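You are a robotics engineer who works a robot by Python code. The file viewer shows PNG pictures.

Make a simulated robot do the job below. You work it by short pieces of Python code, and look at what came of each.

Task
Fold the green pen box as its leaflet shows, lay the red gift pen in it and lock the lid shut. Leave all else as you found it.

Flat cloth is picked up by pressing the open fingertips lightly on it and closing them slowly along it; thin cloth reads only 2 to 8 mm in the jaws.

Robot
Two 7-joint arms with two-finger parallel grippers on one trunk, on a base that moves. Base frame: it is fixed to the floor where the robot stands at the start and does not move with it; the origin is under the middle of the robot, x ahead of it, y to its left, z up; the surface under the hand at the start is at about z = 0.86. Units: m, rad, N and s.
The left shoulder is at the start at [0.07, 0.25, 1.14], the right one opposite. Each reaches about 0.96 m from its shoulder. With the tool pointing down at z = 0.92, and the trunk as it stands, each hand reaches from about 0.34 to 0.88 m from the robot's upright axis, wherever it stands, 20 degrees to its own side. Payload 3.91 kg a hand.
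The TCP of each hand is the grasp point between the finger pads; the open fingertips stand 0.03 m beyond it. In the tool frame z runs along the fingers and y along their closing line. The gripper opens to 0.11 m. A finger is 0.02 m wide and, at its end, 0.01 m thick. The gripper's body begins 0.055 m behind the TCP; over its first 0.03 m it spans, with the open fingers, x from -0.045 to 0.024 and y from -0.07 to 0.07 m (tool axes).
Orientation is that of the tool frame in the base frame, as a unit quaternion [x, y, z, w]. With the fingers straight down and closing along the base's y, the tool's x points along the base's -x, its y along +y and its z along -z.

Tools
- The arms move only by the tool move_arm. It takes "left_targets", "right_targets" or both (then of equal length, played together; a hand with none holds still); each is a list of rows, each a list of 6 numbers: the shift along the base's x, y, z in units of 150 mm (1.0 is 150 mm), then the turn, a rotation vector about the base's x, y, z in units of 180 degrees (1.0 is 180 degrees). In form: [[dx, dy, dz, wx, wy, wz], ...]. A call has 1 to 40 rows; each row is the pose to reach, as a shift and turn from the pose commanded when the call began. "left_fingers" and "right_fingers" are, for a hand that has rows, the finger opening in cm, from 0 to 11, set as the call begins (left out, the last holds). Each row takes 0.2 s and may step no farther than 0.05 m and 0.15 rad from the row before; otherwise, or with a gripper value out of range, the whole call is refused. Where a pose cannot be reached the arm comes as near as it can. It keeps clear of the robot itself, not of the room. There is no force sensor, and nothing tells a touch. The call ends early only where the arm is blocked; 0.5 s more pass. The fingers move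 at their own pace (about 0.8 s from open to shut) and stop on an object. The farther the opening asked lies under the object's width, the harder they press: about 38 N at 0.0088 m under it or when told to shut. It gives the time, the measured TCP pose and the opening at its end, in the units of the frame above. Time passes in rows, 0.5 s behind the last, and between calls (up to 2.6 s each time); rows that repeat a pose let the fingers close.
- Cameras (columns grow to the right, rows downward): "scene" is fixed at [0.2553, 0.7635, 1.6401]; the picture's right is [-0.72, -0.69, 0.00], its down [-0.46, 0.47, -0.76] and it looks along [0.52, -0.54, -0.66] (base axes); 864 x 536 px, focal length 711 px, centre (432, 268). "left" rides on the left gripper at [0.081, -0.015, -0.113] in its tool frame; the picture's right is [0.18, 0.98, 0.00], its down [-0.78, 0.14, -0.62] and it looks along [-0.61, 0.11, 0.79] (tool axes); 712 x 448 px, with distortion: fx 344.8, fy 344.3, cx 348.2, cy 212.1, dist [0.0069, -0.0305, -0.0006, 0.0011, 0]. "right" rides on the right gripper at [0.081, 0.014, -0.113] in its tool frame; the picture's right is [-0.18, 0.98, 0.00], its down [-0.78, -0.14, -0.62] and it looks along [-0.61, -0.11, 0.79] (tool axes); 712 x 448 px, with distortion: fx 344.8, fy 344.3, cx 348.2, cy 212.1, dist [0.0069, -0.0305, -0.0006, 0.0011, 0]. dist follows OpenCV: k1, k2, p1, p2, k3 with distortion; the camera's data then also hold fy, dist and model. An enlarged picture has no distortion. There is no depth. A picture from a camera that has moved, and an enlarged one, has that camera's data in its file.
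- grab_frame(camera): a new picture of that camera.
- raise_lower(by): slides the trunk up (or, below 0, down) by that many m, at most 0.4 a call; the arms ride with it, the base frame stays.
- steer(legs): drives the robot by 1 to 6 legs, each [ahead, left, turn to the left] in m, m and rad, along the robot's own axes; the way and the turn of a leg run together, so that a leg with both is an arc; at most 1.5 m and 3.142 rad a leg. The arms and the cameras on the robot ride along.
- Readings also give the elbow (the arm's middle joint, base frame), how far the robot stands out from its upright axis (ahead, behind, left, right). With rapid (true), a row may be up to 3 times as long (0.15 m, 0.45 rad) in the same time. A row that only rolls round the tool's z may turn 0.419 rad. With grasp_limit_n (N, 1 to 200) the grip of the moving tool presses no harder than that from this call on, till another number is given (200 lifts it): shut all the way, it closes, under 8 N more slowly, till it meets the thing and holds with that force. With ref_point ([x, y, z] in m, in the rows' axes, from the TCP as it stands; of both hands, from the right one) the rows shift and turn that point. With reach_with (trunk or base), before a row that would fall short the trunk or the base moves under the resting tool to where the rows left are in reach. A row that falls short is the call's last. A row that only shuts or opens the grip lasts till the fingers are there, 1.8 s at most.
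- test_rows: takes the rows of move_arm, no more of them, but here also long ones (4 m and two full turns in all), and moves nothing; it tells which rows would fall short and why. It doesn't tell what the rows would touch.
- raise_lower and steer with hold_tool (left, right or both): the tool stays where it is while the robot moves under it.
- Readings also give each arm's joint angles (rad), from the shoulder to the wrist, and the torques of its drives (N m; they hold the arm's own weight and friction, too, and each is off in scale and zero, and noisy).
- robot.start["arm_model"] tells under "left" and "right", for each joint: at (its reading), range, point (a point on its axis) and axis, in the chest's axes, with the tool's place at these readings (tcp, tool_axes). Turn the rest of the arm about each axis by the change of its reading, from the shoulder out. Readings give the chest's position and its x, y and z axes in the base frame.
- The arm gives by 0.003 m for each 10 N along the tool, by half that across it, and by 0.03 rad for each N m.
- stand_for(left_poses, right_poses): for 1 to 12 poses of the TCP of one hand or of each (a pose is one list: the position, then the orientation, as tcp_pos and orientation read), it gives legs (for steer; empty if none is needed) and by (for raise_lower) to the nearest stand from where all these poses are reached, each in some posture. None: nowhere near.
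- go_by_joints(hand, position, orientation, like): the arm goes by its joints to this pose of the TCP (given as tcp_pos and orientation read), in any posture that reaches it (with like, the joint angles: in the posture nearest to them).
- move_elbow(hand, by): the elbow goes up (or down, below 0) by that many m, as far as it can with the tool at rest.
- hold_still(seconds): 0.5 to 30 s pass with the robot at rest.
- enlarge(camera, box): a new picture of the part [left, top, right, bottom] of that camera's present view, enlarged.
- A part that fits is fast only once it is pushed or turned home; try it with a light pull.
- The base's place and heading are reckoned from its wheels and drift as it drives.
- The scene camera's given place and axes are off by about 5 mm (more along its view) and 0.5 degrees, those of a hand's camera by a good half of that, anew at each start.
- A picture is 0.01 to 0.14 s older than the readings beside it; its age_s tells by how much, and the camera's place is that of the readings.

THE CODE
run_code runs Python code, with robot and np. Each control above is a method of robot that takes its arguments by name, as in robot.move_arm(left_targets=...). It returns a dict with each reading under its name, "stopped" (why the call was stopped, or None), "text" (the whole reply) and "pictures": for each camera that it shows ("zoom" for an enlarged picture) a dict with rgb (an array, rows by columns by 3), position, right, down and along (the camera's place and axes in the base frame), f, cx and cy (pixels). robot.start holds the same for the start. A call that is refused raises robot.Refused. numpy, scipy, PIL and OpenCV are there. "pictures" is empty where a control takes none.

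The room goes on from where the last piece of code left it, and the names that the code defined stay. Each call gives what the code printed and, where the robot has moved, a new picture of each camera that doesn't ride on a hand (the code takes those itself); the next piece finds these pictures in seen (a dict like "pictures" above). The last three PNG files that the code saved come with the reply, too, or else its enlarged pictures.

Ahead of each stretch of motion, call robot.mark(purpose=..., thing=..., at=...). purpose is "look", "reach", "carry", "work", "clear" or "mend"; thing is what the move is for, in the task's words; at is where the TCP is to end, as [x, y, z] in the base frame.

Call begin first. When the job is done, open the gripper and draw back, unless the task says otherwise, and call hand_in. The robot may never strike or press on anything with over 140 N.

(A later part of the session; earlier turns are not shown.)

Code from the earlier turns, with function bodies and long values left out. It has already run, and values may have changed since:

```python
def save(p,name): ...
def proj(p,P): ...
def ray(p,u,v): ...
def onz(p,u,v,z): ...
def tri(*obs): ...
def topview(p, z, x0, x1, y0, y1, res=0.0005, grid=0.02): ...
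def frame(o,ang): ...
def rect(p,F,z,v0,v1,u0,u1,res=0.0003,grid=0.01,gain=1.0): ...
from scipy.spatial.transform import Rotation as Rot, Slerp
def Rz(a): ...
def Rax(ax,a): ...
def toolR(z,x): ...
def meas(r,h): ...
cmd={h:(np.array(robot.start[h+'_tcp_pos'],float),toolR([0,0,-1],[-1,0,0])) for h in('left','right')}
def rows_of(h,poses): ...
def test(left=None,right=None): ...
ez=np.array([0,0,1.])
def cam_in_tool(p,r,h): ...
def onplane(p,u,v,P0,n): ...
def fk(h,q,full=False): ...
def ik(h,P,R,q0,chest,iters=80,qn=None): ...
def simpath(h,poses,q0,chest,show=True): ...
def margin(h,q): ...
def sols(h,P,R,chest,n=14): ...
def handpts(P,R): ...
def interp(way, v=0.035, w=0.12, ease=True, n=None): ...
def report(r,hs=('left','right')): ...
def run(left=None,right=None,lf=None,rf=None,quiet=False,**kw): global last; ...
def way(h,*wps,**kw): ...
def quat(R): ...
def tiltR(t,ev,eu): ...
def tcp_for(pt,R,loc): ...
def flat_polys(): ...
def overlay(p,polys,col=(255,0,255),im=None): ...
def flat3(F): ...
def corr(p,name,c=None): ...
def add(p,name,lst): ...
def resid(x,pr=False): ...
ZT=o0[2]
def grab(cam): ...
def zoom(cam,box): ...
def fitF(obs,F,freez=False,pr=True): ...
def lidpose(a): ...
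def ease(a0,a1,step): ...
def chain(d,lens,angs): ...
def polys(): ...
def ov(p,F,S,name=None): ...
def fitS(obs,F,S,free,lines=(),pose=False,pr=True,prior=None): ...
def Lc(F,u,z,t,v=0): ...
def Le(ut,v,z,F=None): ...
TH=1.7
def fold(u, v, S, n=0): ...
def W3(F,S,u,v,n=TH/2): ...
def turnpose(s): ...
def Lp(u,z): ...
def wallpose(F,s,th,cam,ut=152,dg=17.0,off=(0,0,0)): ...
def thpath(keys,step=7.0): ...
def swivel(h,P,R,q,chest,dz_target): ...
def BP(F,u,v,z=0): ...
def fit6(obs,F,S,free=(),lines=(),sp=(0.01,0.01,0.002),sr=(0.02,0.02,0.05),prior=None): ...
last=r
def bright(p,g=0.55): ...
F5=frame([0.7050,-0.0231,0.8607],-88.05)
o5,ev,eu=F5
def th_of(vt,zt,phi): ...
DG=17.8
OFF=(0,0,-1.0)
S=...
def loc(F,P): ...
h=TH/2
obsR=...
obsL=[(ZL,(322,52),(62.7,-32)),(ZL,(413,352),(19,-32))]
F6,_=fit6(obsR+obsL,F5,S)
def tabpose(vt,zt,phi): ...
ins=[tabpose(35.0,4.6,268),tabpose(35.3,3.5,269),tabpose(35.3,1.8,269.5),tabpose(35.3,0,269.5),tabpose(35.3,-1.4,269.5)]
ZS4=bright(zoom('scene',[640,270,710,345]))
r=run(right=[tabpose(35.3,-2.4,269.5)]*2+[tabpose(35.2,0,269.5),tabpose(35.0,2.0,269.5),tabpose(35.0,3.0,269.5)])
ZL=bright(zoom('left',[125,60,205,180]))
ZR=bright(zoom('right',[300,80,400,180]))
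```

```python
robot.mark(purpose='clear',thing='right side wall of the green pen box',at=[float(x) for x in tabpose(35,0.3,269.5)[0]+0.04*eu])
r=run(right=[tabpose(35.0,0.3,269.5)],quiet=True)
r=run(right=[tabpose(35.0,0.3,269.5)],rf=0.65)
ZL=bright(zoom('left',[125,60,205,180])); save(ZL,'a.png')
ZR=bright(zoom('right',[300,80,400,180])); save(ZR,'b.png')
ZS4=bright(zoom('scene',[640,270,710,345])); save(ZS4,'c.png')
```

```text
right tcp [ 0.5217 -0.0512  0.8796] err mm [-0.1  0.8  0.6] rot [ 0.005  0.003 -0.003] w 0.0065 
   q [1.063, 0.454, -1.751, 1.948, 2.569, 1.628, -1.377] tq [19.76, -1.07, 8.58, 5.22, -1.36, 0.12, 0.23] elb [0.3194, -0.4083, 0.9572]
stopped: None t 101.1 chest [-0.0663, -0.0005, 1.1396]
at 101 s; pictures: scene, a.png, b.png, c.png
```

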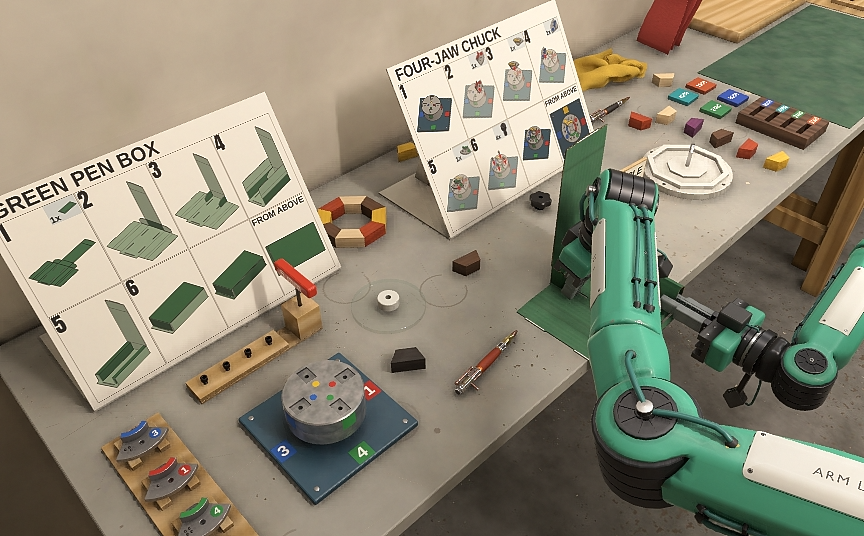

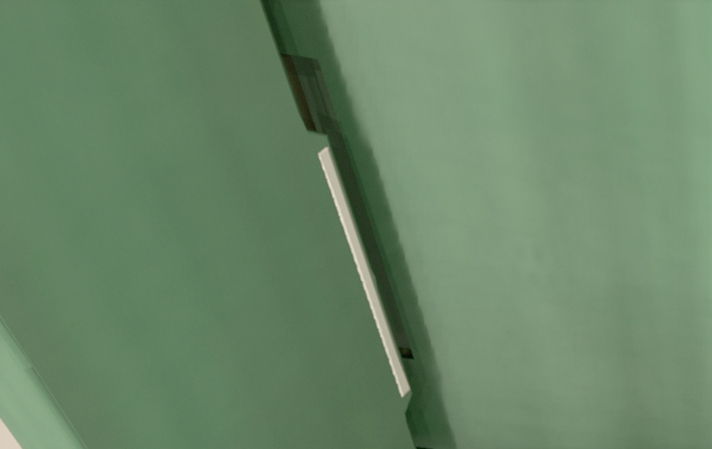

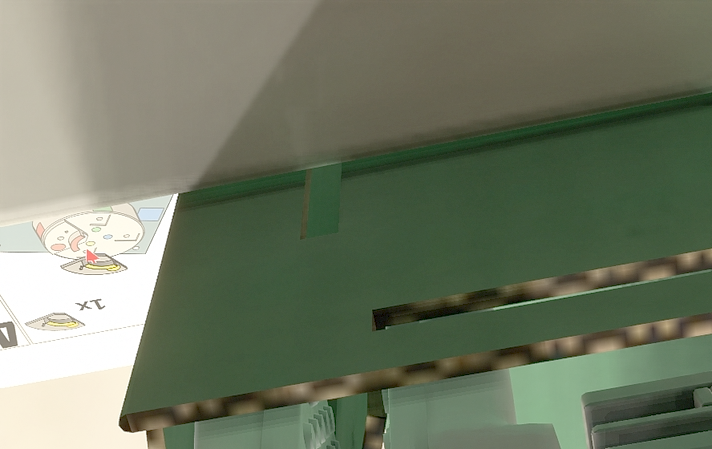

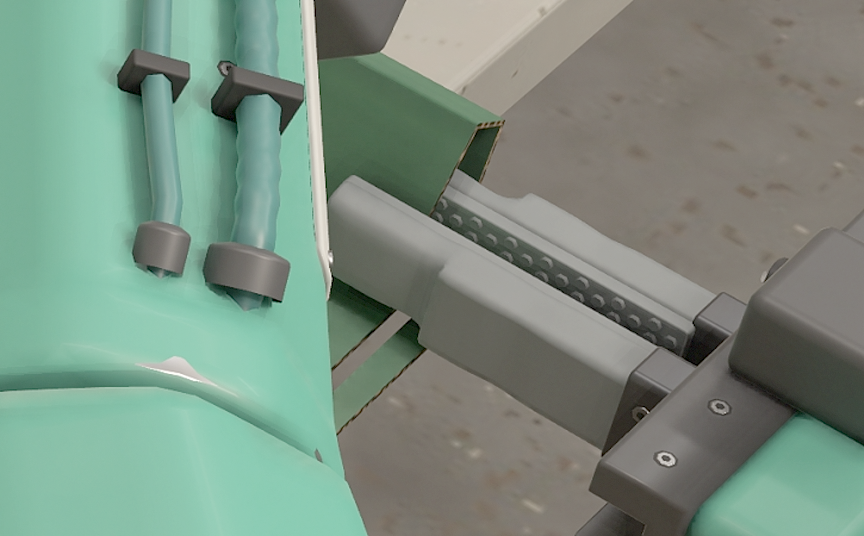

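```python
L3=grab('left');R3=grab('right')
S=dict(S,P1=0)
uv=proj(L3,W3(F5,S,58,138.5)); print(uv); save(bright(zoom('left',[uv[0]-50,uv[1]-25,uv[0]+30,uv[1]+35]),0.8),'a.png')
uv=proj(L3,W3(F5,S,114,138.5)); print(uv); save(bright(zoom('left',[uv[0]-40,max(0,uv[1]-35),uv[0]+40,uv[1]+25]),0.8),'b.png')
save(bright(zoom('left',[130,90,200,180]),0.6),'c.png')
print(proj(R3,W3(F5,S,150,138.5)))
```

```text
[550.1469 150.6917]
[651.4226  31.4759]
[752.4396  61.2131]
at 101 s; pictures: a.png, b.png, c.png
```

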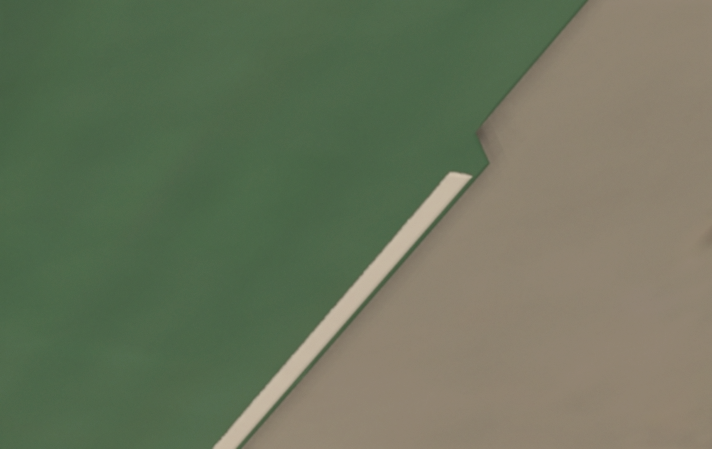

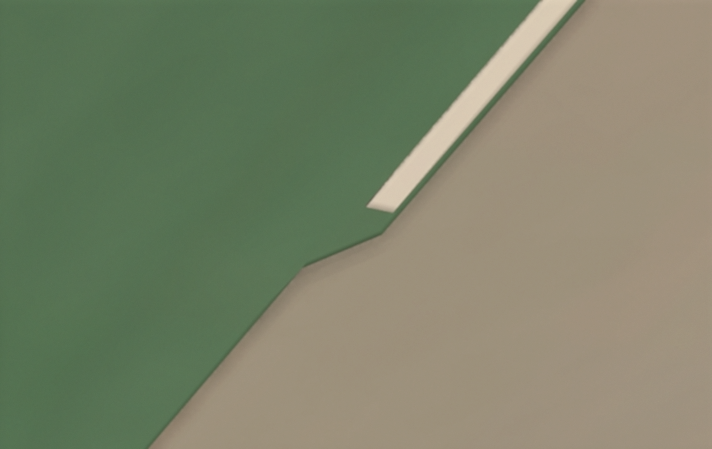

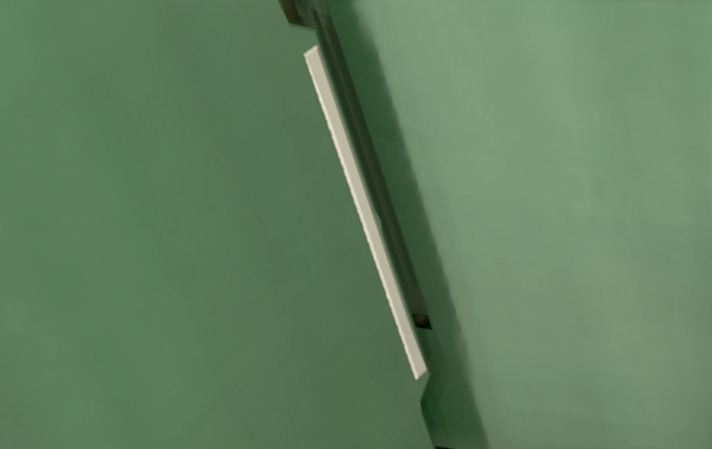

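```python
obs=[(ZR,(300,239),(155.3,-36.2,-h)),(ZR,(338,231),(155.3,-32,-h)),(ZR,(372,310),(172.5,-29,-h)),(ZR,(372,331),(176.7,-29,-h)),(ZR,(119,415),(183.3,-50.2,-h)),
(ZL,(317,58),(62.7,-32)),(ZL,(413,358),(19,-32)),(ZL,(280,54),(62.7,-36.2)),(ZL,(328,147),(58,-139,-1.0)),(ZL,(410,390),(23,-139,-1.0)),(ZL,(309,131),(61,-136.8,-h)),
(ZS4,(503,121),(172.3,-86.4,-0.5)),(ZS4,(476,124),(172.3,-102.7,-0.5)),(ZS4,(398,310),(172.5,-29))]
lines=[(ZS4,(434,214),(172.3,-103,0),(171,-136.8,0)),(ZS4,(484,180),(172.3,-51,0),(172.3,-86,0)),(ZR,(372,440),(172.3,-103,0),(171,-136.8,0))]
F7,S7=fit6(obs,F6,dict(S,M1=85,M2=55,M3=110),['M1','M2','M3'],lines)
print(F7)
print('tip',fold(100,-139.5,S7),'h3',fold(100,-102.7,S7),'tcp',loc(F7,meas(last,'right')[0]))
ov(ZS4,F7,S7,'a.png');ov(ZR,F7,S7,'b.png');0
```

```text
d mm [ 1.1 -0.7  1. ] rot deg [-0.41 -0.11  0.66] {'M1': (84.7, 3.1), 'M2': (66.2, 5.0), 'M3': (104.6, 4.7)} 
res [-0.2 -0.2  0.6 -0.1 -0.2 -0.2 -0.2  0.1  0.1 -0.3  0.3  0.5  0.5 -0.4 -0.6  0.   0.3  0.5 -0.2 -1.5 -0.5  1.   0.4  0.4  0.4  0.6  1.5 -1.3  0.5
 -0.1 -0.5]
(array([ 0.7056, -0.0229,  0.8618]), array([ 0.0164,  0.9998, -0.0086]), array([-0.9999,  0.0164,  0.001 ]))
tip [100.    -30.055   8.38 ] h3 [100.     -39.3393  43.9895] tcp [183.4084 -31.4711  17.3897]
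at 101 s; pictures: a.png, b.png
```

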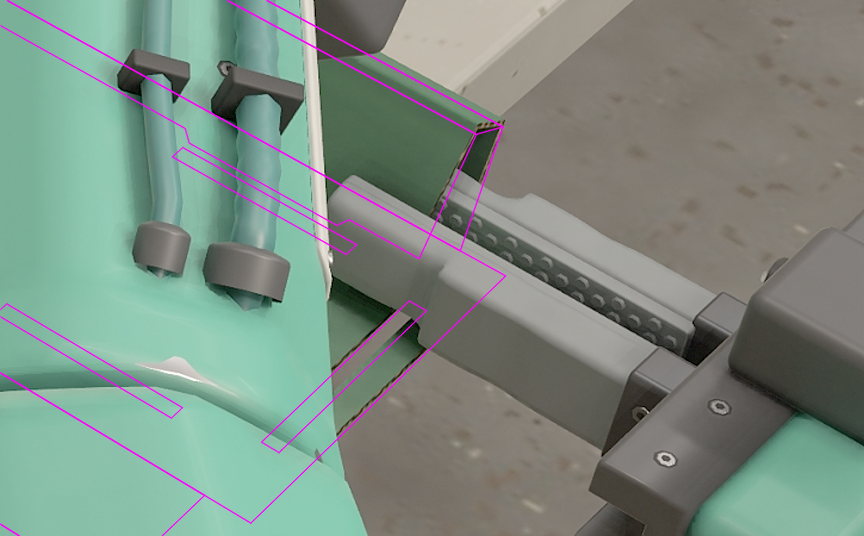

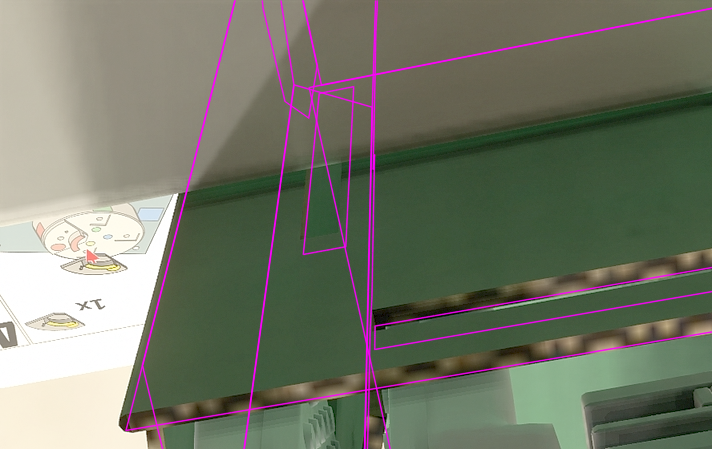

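```python
F8=frame([0.7054,-0.0229,0.8609],-88.7); o8,ev,eu=F8
keys=[(89,90,90),(84,78,92),(70,66,77),(52,49,59)]
back=[wallpose(F8,-1,th,1,dg=17,ut=152.6,off=(0,0,-0.5)) for th in thpath(keys,7)]
p0=cmd['right'][0]-wallpose(F8,-1,keys[0],1,dg=17,ut=152.6,off=(0,0,-0.5))[0]; print('jump',p0)
back=[(p+p0*max(0,1-(i+1)/6),R) for i,(p,R) in enumerate(back)]
t=test(right=back)['text']; print(t)
robot.mark(purpose='mend',thing='right side wall of the green pen box',at=[float(x) for x in back[-1][0]])
if 'every row' in t:
    r=run(right=back,rf=0.95); report(r,['left'])
    S=dict(S,M1=49,M2=46,M3=56)
    ZR=bright(zoom('right',[200,20,460,260])); save(ZR,'a.png'); ov(ZR,F8,S,'b.png'); ZS4=bright(zoom('scene',[630,240,730,345])); save(ZS4,'c.png')
```

```text
jump [-0.0008  0.0009 -0.0009]
every row is in reach
right tcp [ 0.5217 -0.0717  0.9104] err mm [-0.4  0.5 -0.3] rot [-0.001  0.002  0.001] w 0.0093 
   q [0.674, 0.487, -1.243, 2.033, 2.41, 1.363, 0.164] tq [16.57, 1.34, 6.16, 6.79, -0.95, -0.4, 0.21] elb [0.2317, -0.419, 0.8596]
stopped: None t 105.2 chest [-0.0666, -0.0005, 1.1396]
left tcp [0.6619 0.0273 0.8928] err mm [-0.6  0.9  3.7] rot [-0.001 -0.007  0.003] w 0.0006 
   q [1.351, 0.236, -1.368, 1.243, 1.1, -1.478, 0.935] tq [23.72, -0.12, 4.85, 2.26, 0.0, -0.11, 0.1] elb [0.3864, 0.325, 1.0576]
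stopped: None t 105.2 chest [-0.0666, -0.0005, 1.1396]
at 105 s; pictures: scene, a.png, b.png, c.png
```

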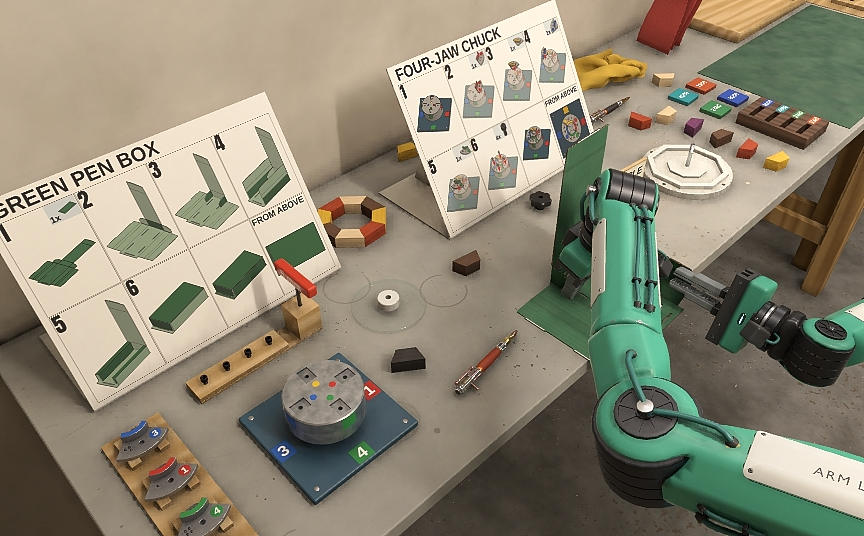

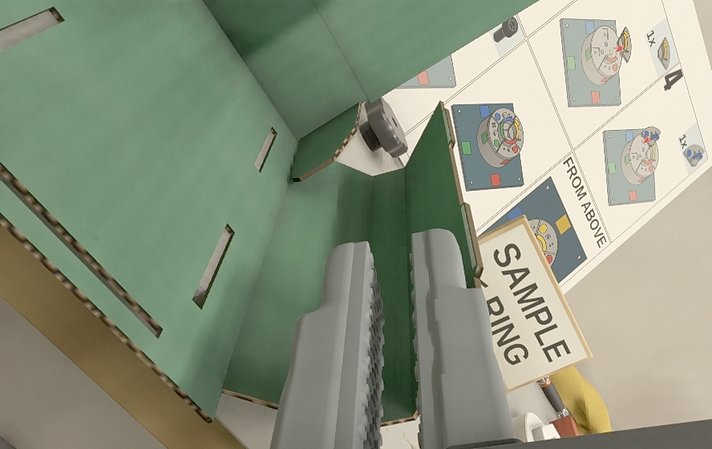

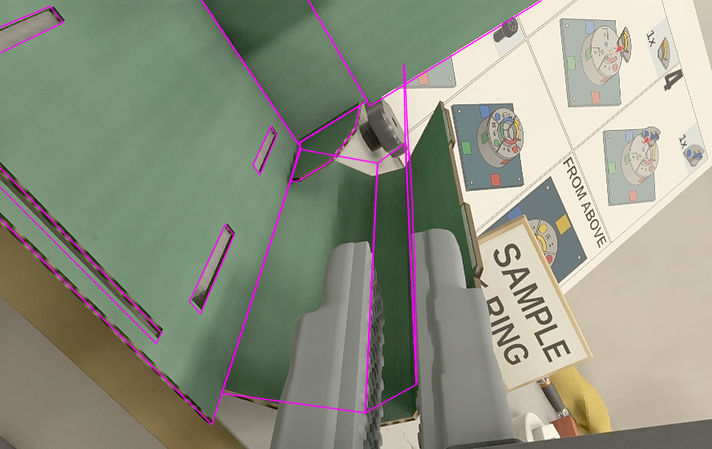

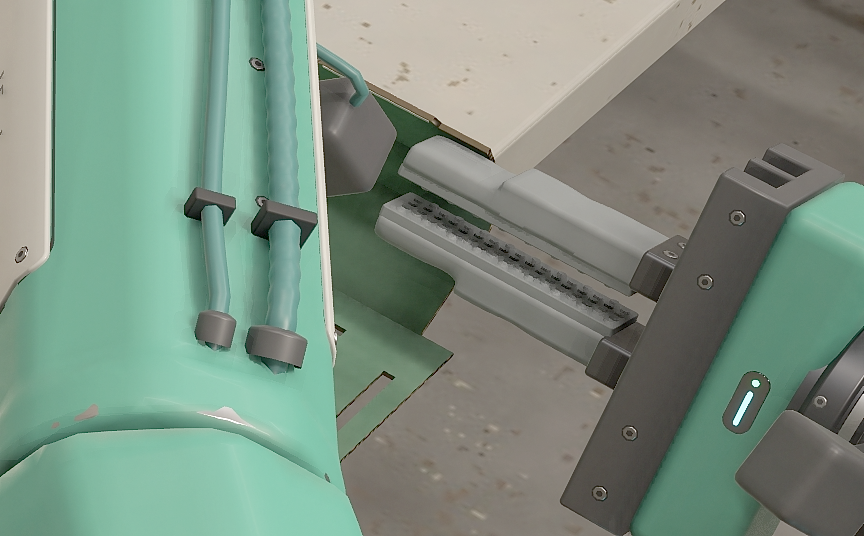

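```python
obs=[(ZR,(228,224),(111.5,-32)),(ZR,(235,232),(111.5,-36.2)),(ZR,(192,298),(155.3,-32)),(ZR,(201,309),(155.3,-36.2)),(ZR,(271,127),(19,-32)),(ZR,(260,172),(62.7,-36.2)),(ZR,(162,332),(172.5,-29)),(ZR,(213,418),(183.3,-50.2)),(ZR,(56,8),(111.5,32)),(ZR,(63,19),(111.5,32))][:9]
obs[8]=(ZR,(56,8),(111.5,36.2)); obs.append((ZR,(63,19),(111.5,32)))
obs+=[(ZR,(442,102),(3.5,-136.8)),(ZR,(406,168),(2,-102.7)),(ZR,(373,176),(2,-86.4)),(ZR,(416,414),(172.3,-102.7)),(ZR,(476,285),(171,-136.8)),(ZS4,(455,281),(172.3,-86.4)),(ZS4,(452,353),(183.3,-50.2)),(ZS4,(490,160),(171,-136.8))]
F9,S9=fit6(obs,F8,dict(S,M1=45,M2=40,M3=45),['M1','M2','M3'])
print(F9); ov(ZR,F9,S9,'a.png');ov(ZS4,F9,S9,'b.png');0
```

```text
d mm [ 2.2 -2.1 -0.9] rot deg [ 0.03  0.26 -0.96] {'M1': (40.6, 1.2), 'M2': (37.6, 3.4), 'M3': (48.0, 3.2)} 
res [-1.2 -0.8 -0.5  0.5 -1.4 -0.8 -0.7 -0.3  0.5  1.3  0.2  1.8 -0.6 -2.5 -1.3 -0.4 -0.9 -1.1  1.6  1.1 -2.1 -2.2  0.6 -0.9  1.3  0.7  0.3 -2.5  0.9
  5.4  5.6 -8.1 -0.2  0.5 -1.4 -0.3]
(array([ 0.7076, -0.025 ,  0.86  ]), array([0.0395, 0.9992, 0.0003]), array([-0.9992,  0.0395,  0.0045]))
at 105 s; pictures: a.png, b.png
```

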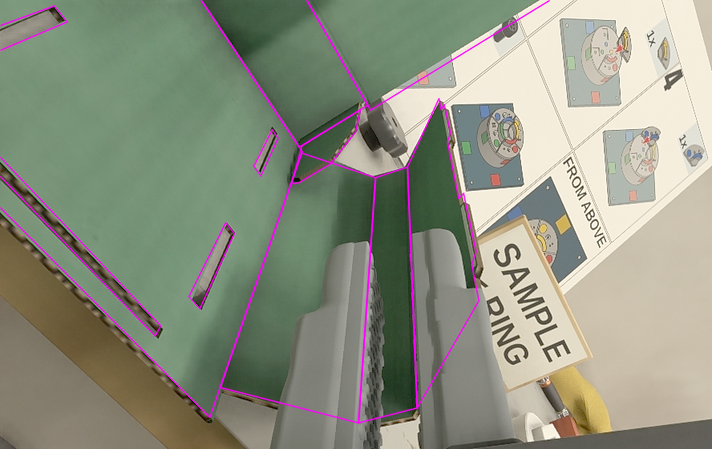

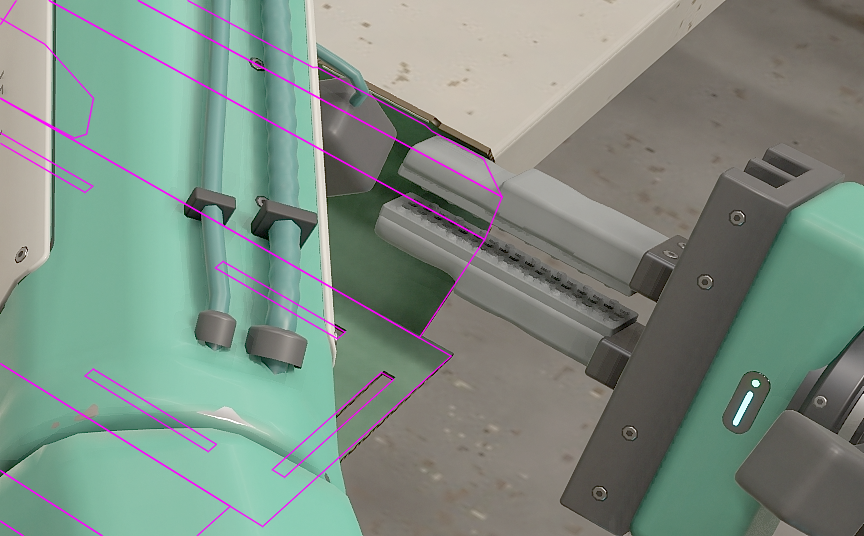

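```python
obs=[o_ for o_ in obs if o_[1]!=(455,281)]
F9,S9=fit6(obs,F8,dict(S,M1=45,M2=40,M3=45),['M1','M2','M3'])
print(F9)
th0=np.array([S9['M1'],S9['M2'],S9['M3']])
F8=frame([0.7058,-0.0235,0.8607],-88.3); o8,ev,eu=F8
p,R=cmd['right']; pg2,Rg2=wallpose(F8,-1,th0,1,dg=17,ut=152.6,off=(0,0,-0.3))
pr=way('right',(p+0.027*eu,R),((p+pg2)/2+0.032*eu,Rot.from_rotvec(Rot.from_matrix(Rg2@R.T).as_rotvec()/2).as_matrix()@R),(pg2+0.028*eu,Rg2),v=0.015)
r=run(right=pr,rf=1.3)
ZR=bright(zoom('right',[220,20,480,260])); save(ZR,'a.png'); ov(ZR,F8,S9,'b.png');0
```

```text
d mm [ 1.4 -1.9 -0.8] rot deg [-0.21  0.44 -0.94] {'M1': (39.7, 1.2), 'M2': (39.5, 3.4), 'M3': (47.2, 3.2)} 
res [-0.9 -0.7 -0.1  0.6 -0.9 -0.6 -0.1 -0.1  0.5  1.3  0.5  1.9 -0.1 -2.3 -0.6 -0.1 -1.2 -1.3  1.4  1.  -2.4 -2.5  0.6 -0.9  1.4  1.2  1.  -2.3  1.3
  5.1  0.4  0.4 -1.1 -0.3]
(array([ 0.7068, -0.0248,  0.8601]), array([ 0.039 ,  0.9992, -0.0039]), array([-0.9992,  0.039 ,  0.0076]))
right tcp [ 0.4929 -0.0874  0.9113] err mm [-0.8  0.8 -1.9] rot [-0.004  0.003  0.006] w 0.0131 
   q [0.518, 0.497, -1.121, 2.122, 2.349, 1.316, 0.654] tq [14.23, 0.14, 5.01, 7.78, -0.91, -0.49, 0.15] elb [0.1838, -0.4232, 0.8323]
stopped: None t 107.4 chest [-0.067, 0.0001, 1.1381]
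at 107 s; pictures: scene, a.png, b.png
```

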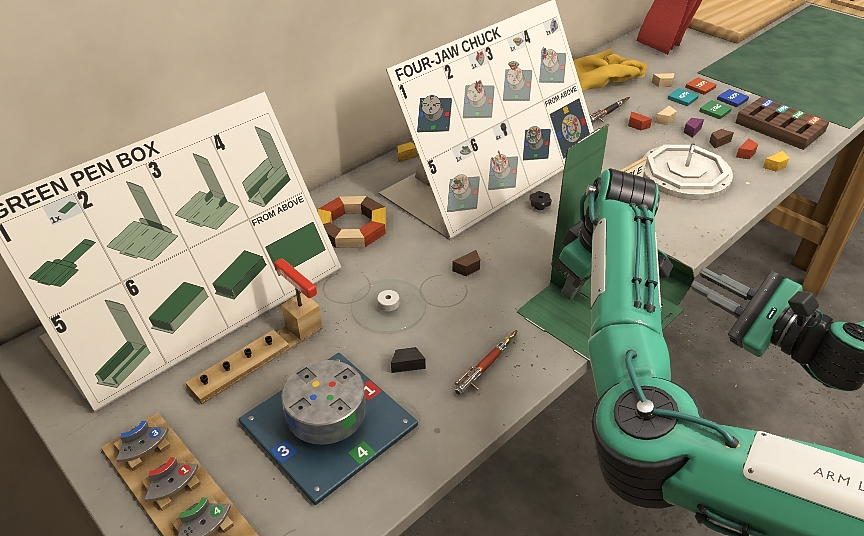

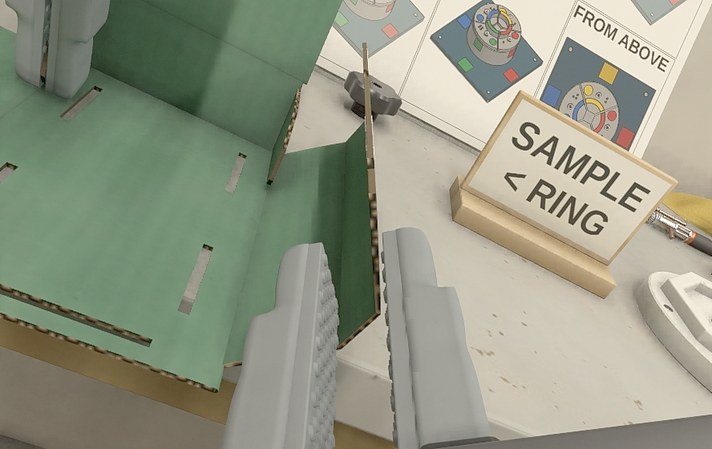

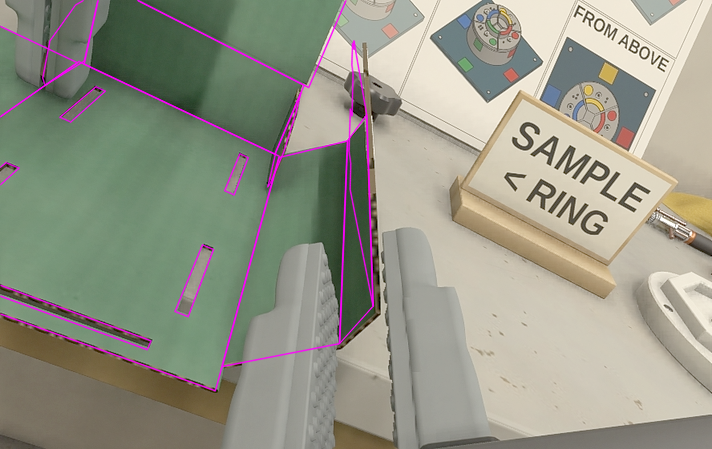

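```python
obs=[(ZR,(364,43),(3.5,-136.8,0)),(ZR,(373,194),(171,-136.8,0)),(ZR,(378,313),(172.3,-102.7,0)),(ZR,(340,347),(172.3,-86.4,0)),(ZR,(365,120),(2,-102.7)),(ZR,(346,142),(2,-86.4)),(ZR,(219,388),(183.3,-50.2)),
(ZR,(203,244),(111.5,-32)),(ZR,(214,247),(111.5,-36.2)),(ZR,(177,310),(155.3,-32)),(ZR,(190,315),(155.3,-36.2)),(ZR,(239,153),(19,-32)),(ZR,(232,193),(62.7,-36.2)),(ZR,(152,339),(172.5,-29)),(ZR,(96,86),(19,36.2)),(ZR,(68,122),(62.7,32)),(ZR,(17,167),(111.5,32))]
F9,S9=fit6(obs,F8,S9,['M1','M2','M3']); print(F9)
th0=np.array([S9['M1'],S9['M2'],S9['M3']])
pw,Rw=wallpose(F9,-1,th0,1,dg=17,ut=152)
a9=np.degrees(np.arctan2(F9[2][0],F9[2][1])); c9=BP(F9,160,-34)
F8=frame([0,0,0],a9); F8=(c9-0.16*F8[2]+0.034*F8[1],F8[1],F8[2]); print(F8,a9); o8,ev,eu=F8
pg2,Rg2=wallpose(F8,-1,th0,1,dg=17,ut=152); print(pw,pg2)
e_=meas(last,'right')[0]-cmd['right'][0]
pg2=pg2-e_*0.5
r=run(right=way('right',(pg2+0.024*eu,Rg2),(pg2,Rg2),v=0.01),quiet=True)
r=run(right=[(pg2,Rg2)],rf=0)
ZR=bright(zoom('right',[220,20,480,260])); save(ZR,'a.png'); ov(ZR,F9,S9,'b.png');0
```

```text
d mm [ 1.1  0.8 -0.5] rot deg [0.04 0.09 0.39] {'M1': (37.0, 1.1), 'M2': (39.6, 2.9), 'M3': (43.3, 2.9)} 
res [-0.1  0.4  0.1 -0.   0.3 -0.5  0.8  0.4  0.7 -1.3 -0.1  0.6 -0.9  0.1 -0.5 -0.3 -0.5  0.5 -0.5 -0.1 -0.5 -0.1 -0.6 -0.2  0.5  0.4  0.3 -0.  -1.1
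  0.1  1.  -0.4  1.1  0.3]
(array([ 0.7069, -0.0227,  0.8602]), array([0.0228, 0.9997, 0.0007]), array([-0.9997,  0.0228,  0.0015]))
(array([ 0.7069, -0.0227,  0.8604]), array([0.0228, 0.9997, 0.    ]), array([-0.9997,  0.0228,  0.    ])) -88.6943650490595
[ 0.5238 -0.093   0.9128] [ 0.5238 -0.0929  0.9127]
right tcp [ 0.5239 -0.0936  0.9139] err mm [-0.3 -0.2  0.2] rot [ 0.001  0.    -0.004] w 0.001 
   q [0.524, 0.483, -1.059, 2.061, 2.379, 1.243, 0.763] tq [14.45, 1.39, 6.28, 7.35, -1.05, -0.48, 0.12] elb [0.1899, -0.4189, 0.8324]
stopped: None t 109.4 chest [-0.0669, 0.0001, 1.1381]
at 109 s; pictures: scene, a.png, b.png
```

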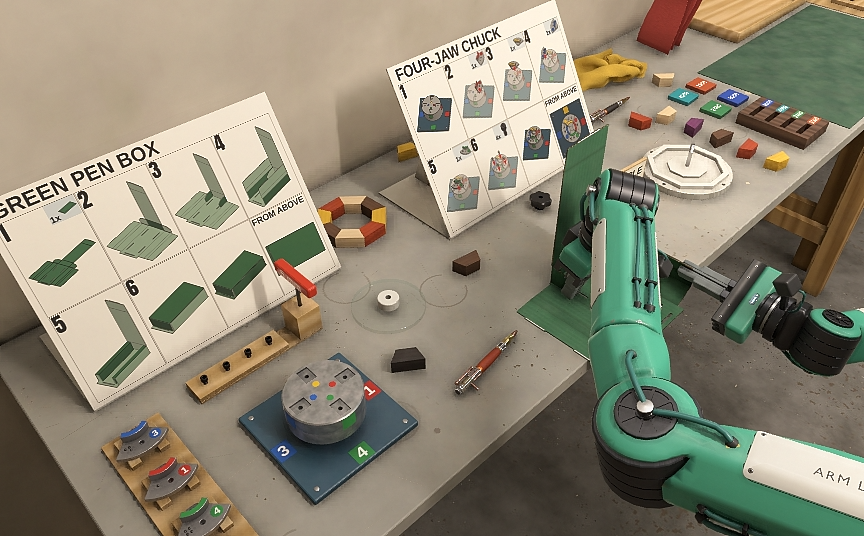

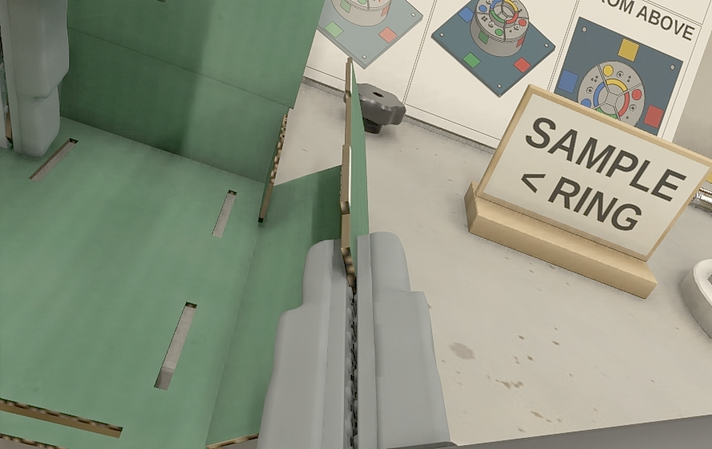

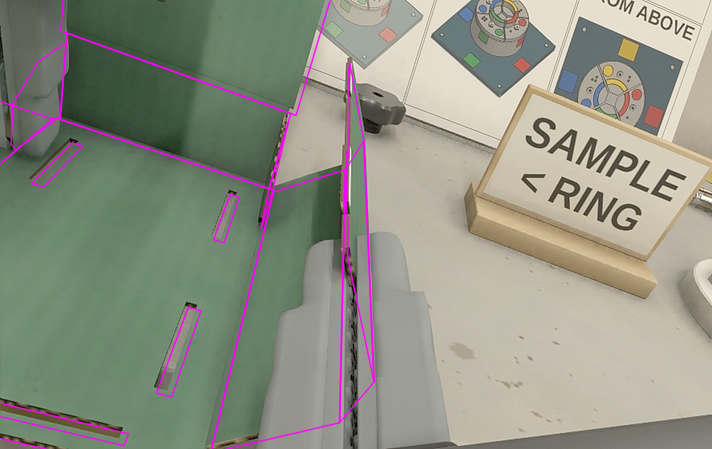

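```python
F5=F8; DG=17.0; UT=152; OFF=(0,0,0)
def tabpose(vt,zt,phi): return wallpose(F5,-1,th_of(vt,zt,phi),1,dg=DG,ut=UT,off=OFF)
keys=[th0,(62,42,64),(78,48,87),(84,62,105),th_of(34.3,4.5,267)]
roll2=[wallpose(F5,-1,th,1,dg=DG,ut=UT,off=OFF) for th in thpath(keys,7)]
p0=cmd['right'][0]-wallpose(F5,-1,th0,1,dg=DG,ut=UT,off=OFF)[0]; print('jump',p0)
roll2=[(p+p0*max(0,1-(i+1)/8),R) for i,(p,R) in enumerate(roll2)]
t=test(right=roll2+[tabpose(34.3,-3,270)])['text']; print(t)
robot.mark(purpose='work',thing='right side wall of the green pen box',at=[float(x) for x in tabpose(34.3,-1,270)[0]])
def look3():
    global ZL,ZR,ZS4
    ZL=bright(zoom('left',[125,60,205,180])); save(ZL,'a.png')
    ZR=bright(zoom('right',[300,80,400,180])); save(ZR,'b.png')
    ZS4=bright(zoom('scene',[640,270,710,345])); save(ZS4,'c.png')
if 'every row' in t:
    r=run(right=roll2); report(r,['left']); look3()
```

```text
jump [ 0.0004 -0.0004  0.001 ]
every row is in reach
right tcp [ 0.5244 -0.0531  0.8846] err mm [-0.3  0.8 -0.1] rot [-0.     0.001 -0.001] w 0.001 
   q [1.075, 0.463, -1.751, 1.957, 2.573, 1.613, -1.339] tq [20.03, -0.79, 7.3, 5.16, -1.19, -0.11, 0.29] elb [0.3218, -0.4114, 0.9641]
stopped: None t 114.9 chest [-0.0647, -0.001, 1.1408]
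left tcp [0.6617 0.0272 0.8928] err mm [-0.8  0.8  3.7] rot [-0.001 -0.007  0.003] w 0.001 
   q [1.349, 0.236, -1.367, 1.244, 1.1, -1.477, 0.935] tq [23.59, 0.52, 5.27, 2.39, -0.07, -0.05, 0.16] elb [0.385, 0.3227, 1.0572]
stopped: None t 114.9 chest [-0.0647, -0.001, 1.1408]
at 115 s; pictures: scene, a.png, b.png, c.png
```

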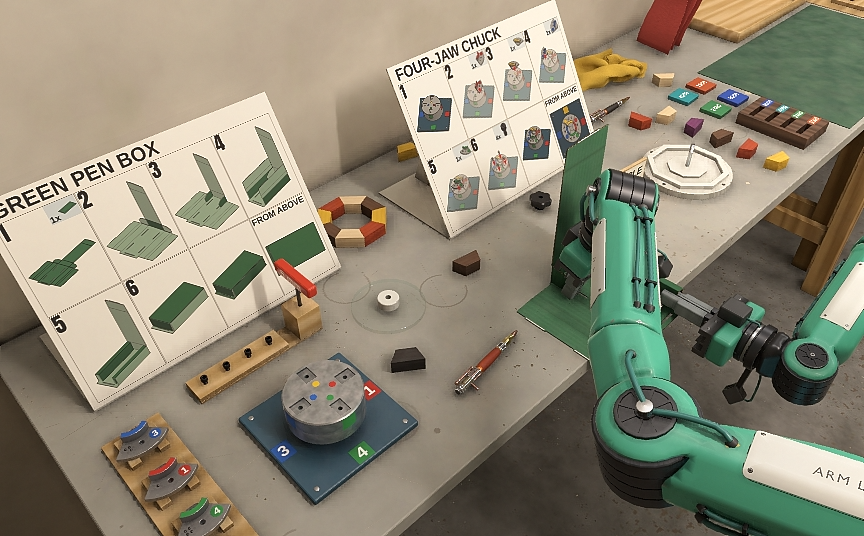

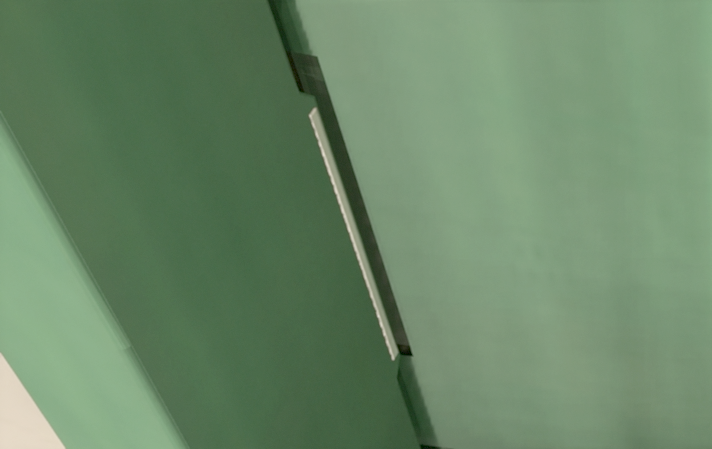

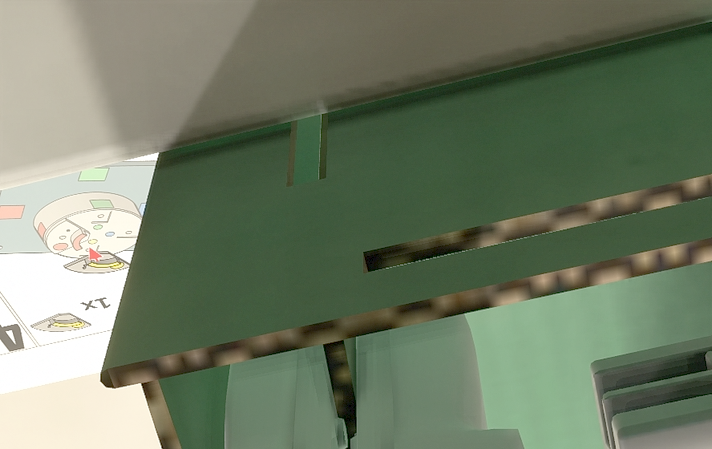

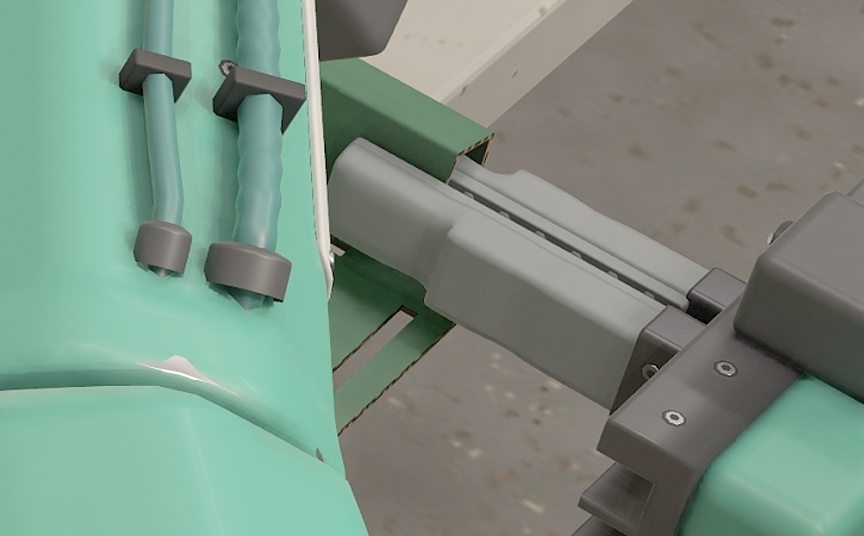

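```python
def tabp(vt,zt,phi=269.5):
    p,R=tabpose(vt,max(zt,-1.5),phi); return (p+ez*min(0,zt+1.5)/1000,R)
r=run(right=[tabp(34.8,4.0,268.5),tabp(35.0,2.5),tabp(35.0,0.5),tabp(35.0,-2.0)])
Z1=bright(zoom('right',[320,95,370,145])); save(Z1,'a.png')
r=run(right=[tabp(35.0,-4),tabp(35.0,-6),tabp(35.0,-7.5)]); report(r,['left'])
Z2=bright(zoom('right',[320,95,370,145])); save(Z2,'b.png')
ZL=bright(zoom('left',[125,60,205,180])); save(ZL,'c.png')
```

```text
right tcp [ 0.5245 -0.0528  0.8802] err mm [-0.2  0.9  2. ] rot [0.003 0.    0.   ] w 0.001 
   q [1.075, 0.459, -1.761, 1.946, 2.571, 1.613, -1.368] tq [14.7, 0.43, 5.35, 3.28, 0.25, -0.2, 0.19] elb [0.3211, -0.4124, 0.9636]
stopped: None t 115.9 chest [-0.0652, -0.001, 1.1409]
right tcp [ 0.5251 -0.0526  0.8783] err mm [0.4 1.1 5.6] rot [ 0.003 -0.003  0.   ] w 0.001 
   q [1.072, 0.457, -1.761, 1.941, 2.566, 1.609, -1.365] tq [9.12, 0.5, 0.49, 1.4, 2.15, -0.69, 0.22] elb [0.3213, -0.4057, 0.9623]
stopped: None t 116.7 chest [-0.0678, 0.0005, 1.1414]
left tcp [0.6615 0.0272 0.8931] err mm [-1.   0.8  4. ] rot [-0.001 -0.009  0.003] w 0.001 
   q [1.349, 0.234, -1.368, 1.239, 1.098, -1.475, 0.934] tq [23.33, 0.44, 4.59, 2.45, 0.17, -0.39, 0.16] elb [0.3831, 0.3249, 1.058]
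stopped: None t 116.7 chest [-0.0678, 0.0005, 1.1414]
at 117 s; pictures: scene, a.png, b.png, c.png
```

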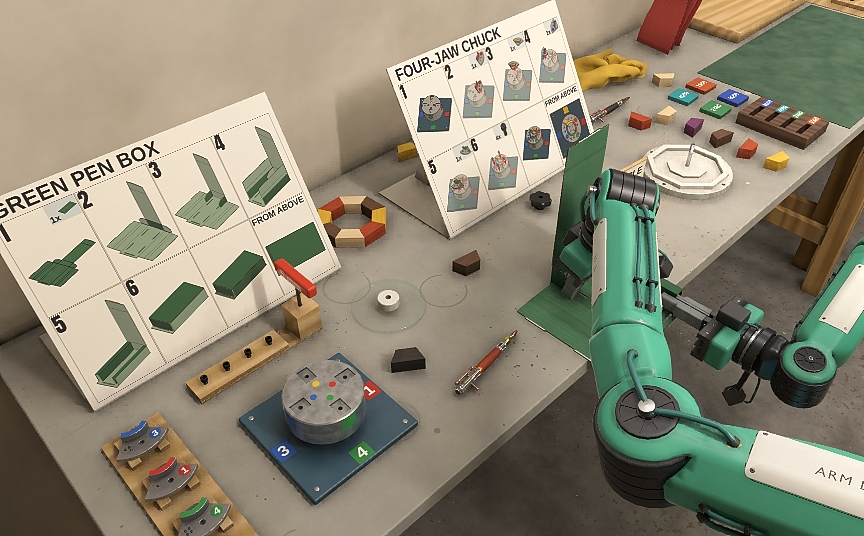

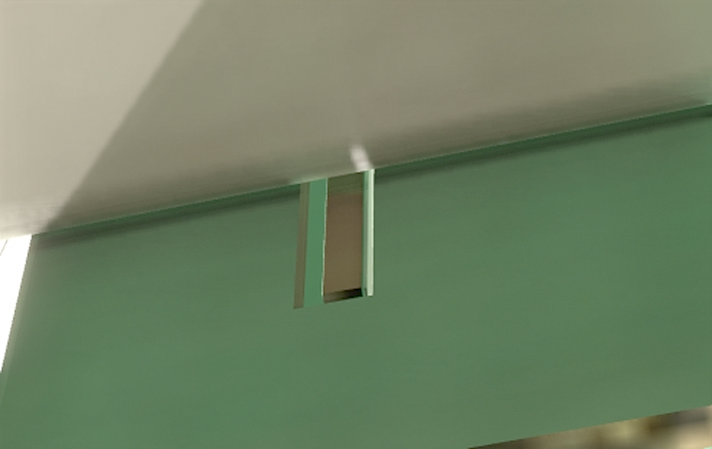

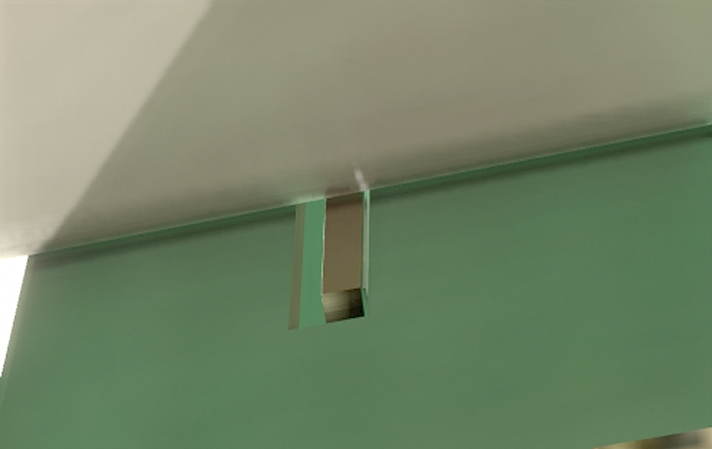

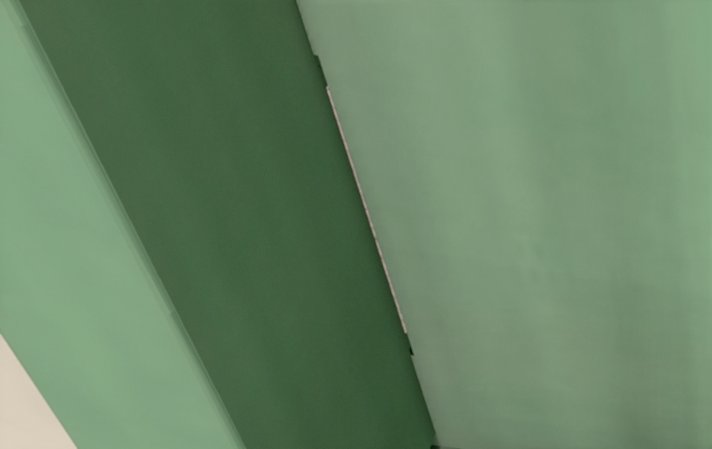

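```python
r=run(right=[tabp(34.8,-4),tabp(34.6,-1.2),tabp(34.5,1.2)])
Z1=bright(zoom('right',[320,95,370,145])); save(Z1,'a.png')
robot.mark(purpose='clear',thing='right side wall of the green pen box',at=[float(x) for x in tabp(34.5,-1.2)[0]+0.04*eu])
r=run(right=[tabp(34.5,-1.4)],quiet=True)
r=run(right=[tabp(34.5,-1.4)],rf=0.65)
ZL=bright(zoom('left',[125,60,205,180])); save(ZL,'b.png')
ZS4=bright(zoom('scene',[640,270,710,345])); save(ZS4,'c.png')
```

```text
right tcp [ 0.5256 -0.0523  0.881 ] err mm [ 0.9  0.9 -0.4] rot [ 0.001  0.003 -0.001] w 0.001 
   q [1.084, 0.459, -1.768, 1.951, 2.581, 1.618, -1.367] tq [20.98, 0.31, 9.29, 6.29, -1.42, 0.25, 0.23] elb [0.3182, -0.4104, 0.9641]
stopped: None t 118.1 chest [-0.0664, 0.0012, 1.1411]
right tcp [ 0.5253 -0.0541  0.8801] err mm [ 0.6 -0.9  1.3] rot [ 0.007  0.    -0.001] w 0.0055 
   q [1.08, 0.461, -1.768, 1.948, 2.574, 1.614, -1.36] tq [19.47, -0.54, 8.41, 5.12, -0.95, -0.03, 0.22] elb [0.322, -0.4091, 0.9651]
stopped: None t 119.5 chest [-0.0667, 0.001, 1.1412]
at 120 s; pictures: scene, a.png, b.png, c.png
```

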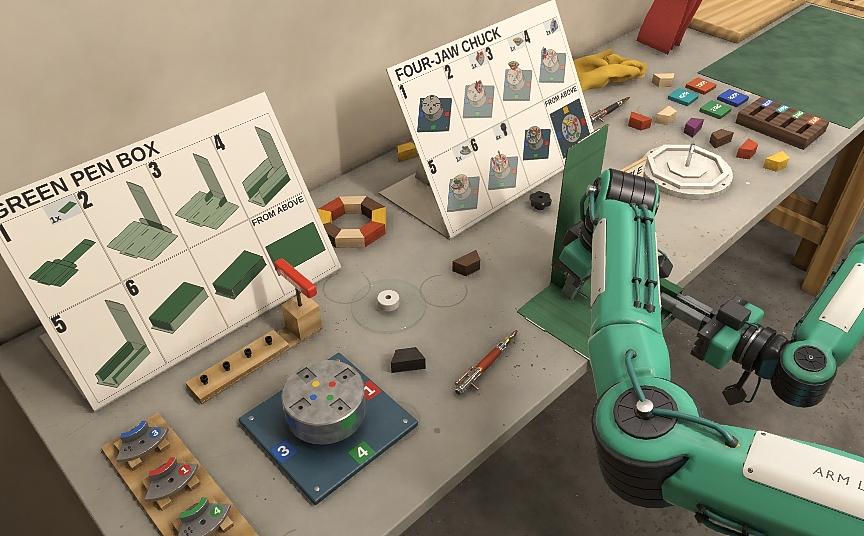

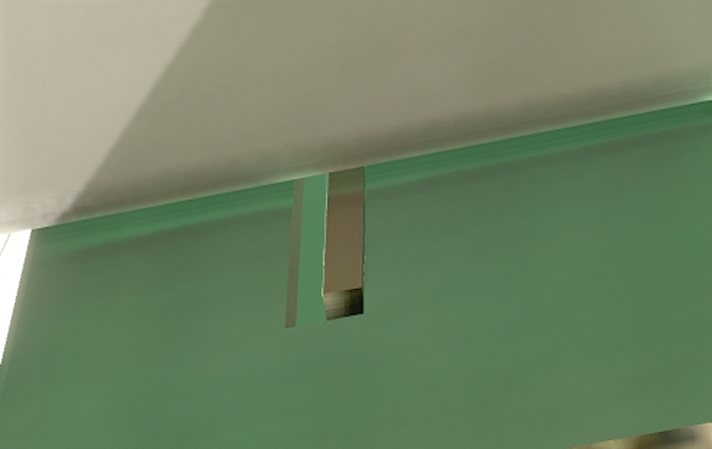

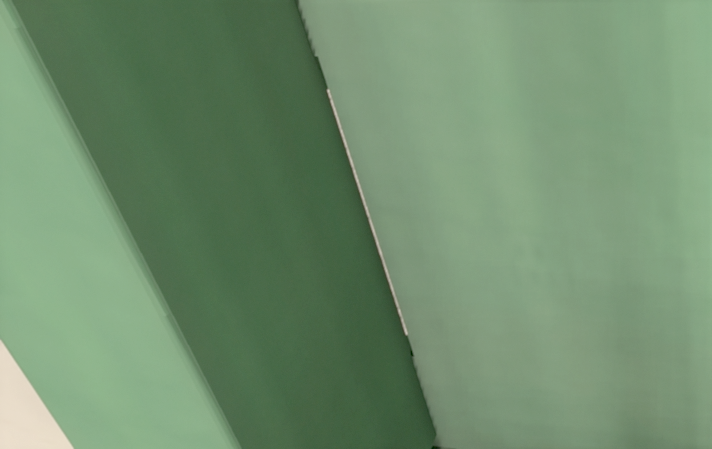

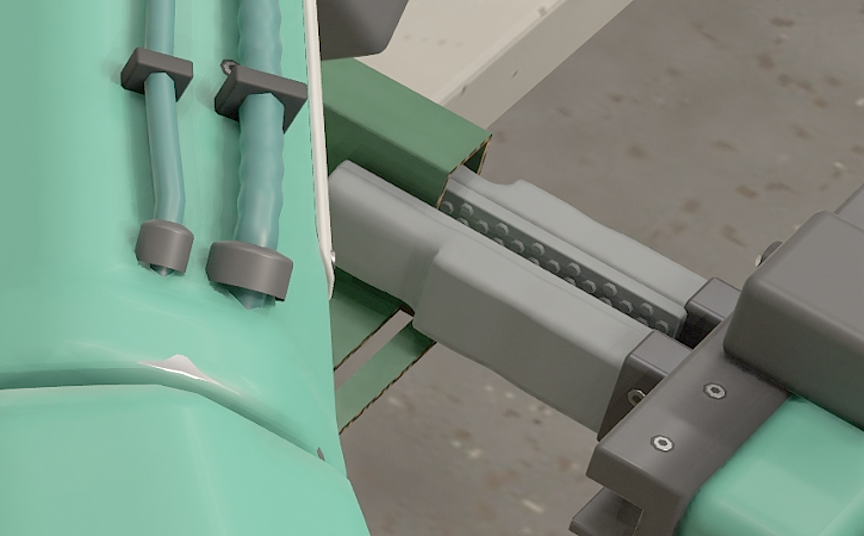

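```python
p,R=cmd['right']
r=run(right=way('right',(p+0.0012*ev+0.004*eu,R),(p+0.0012*ev+0.042*eu,R),v=0.014))
KP=[(0,0,0),(90,0,0),(82,16,36),(78,30,60),(78,48,87),(84,62,105),th_of(34.3,4.5,267)]
pgP,RgP=wallpose(F8,1,(0.5,0,0),-1)
p,R=cmd['right']
wp=[((p+pgP)/2+0.03*eu+0.01*ez,toolR(-eu,-ez-ev)),(pgP+0.04*eu,RgP),(pgP,RgP)]
print(test(right=wp+[wallpose(F8,1,th,-1) for th in thpath(KP,10)]+[wallpose(F8,1,(90,90,90),-1)])['text'])
ZS4=bright(zoom('scene',[630,260,720,355])); save(ZS4,'a.png'); save(bright(grab('right')),'b.png')
```

```text
right tcp [ 0.4829 -0.0501  0.879 ] err mm [0.2 0.9 0.2] rot [ 0.004  0.    -0.001] w 0.0055 
   q [0.972, 0.468, -1.714, 2.032, 2.48, 1.665, -1.45] tq [16.41, -1.18, 7.02, 4.98, -1.09, -0.03, 0.23] elb [0.3002, -0.4128, 0.93]
stopped: None t 121.4 chest [-0.0669, 0.001, 1.1414]
every row is in reach
at 121 s; pictures: scene, a.png, b.png
```

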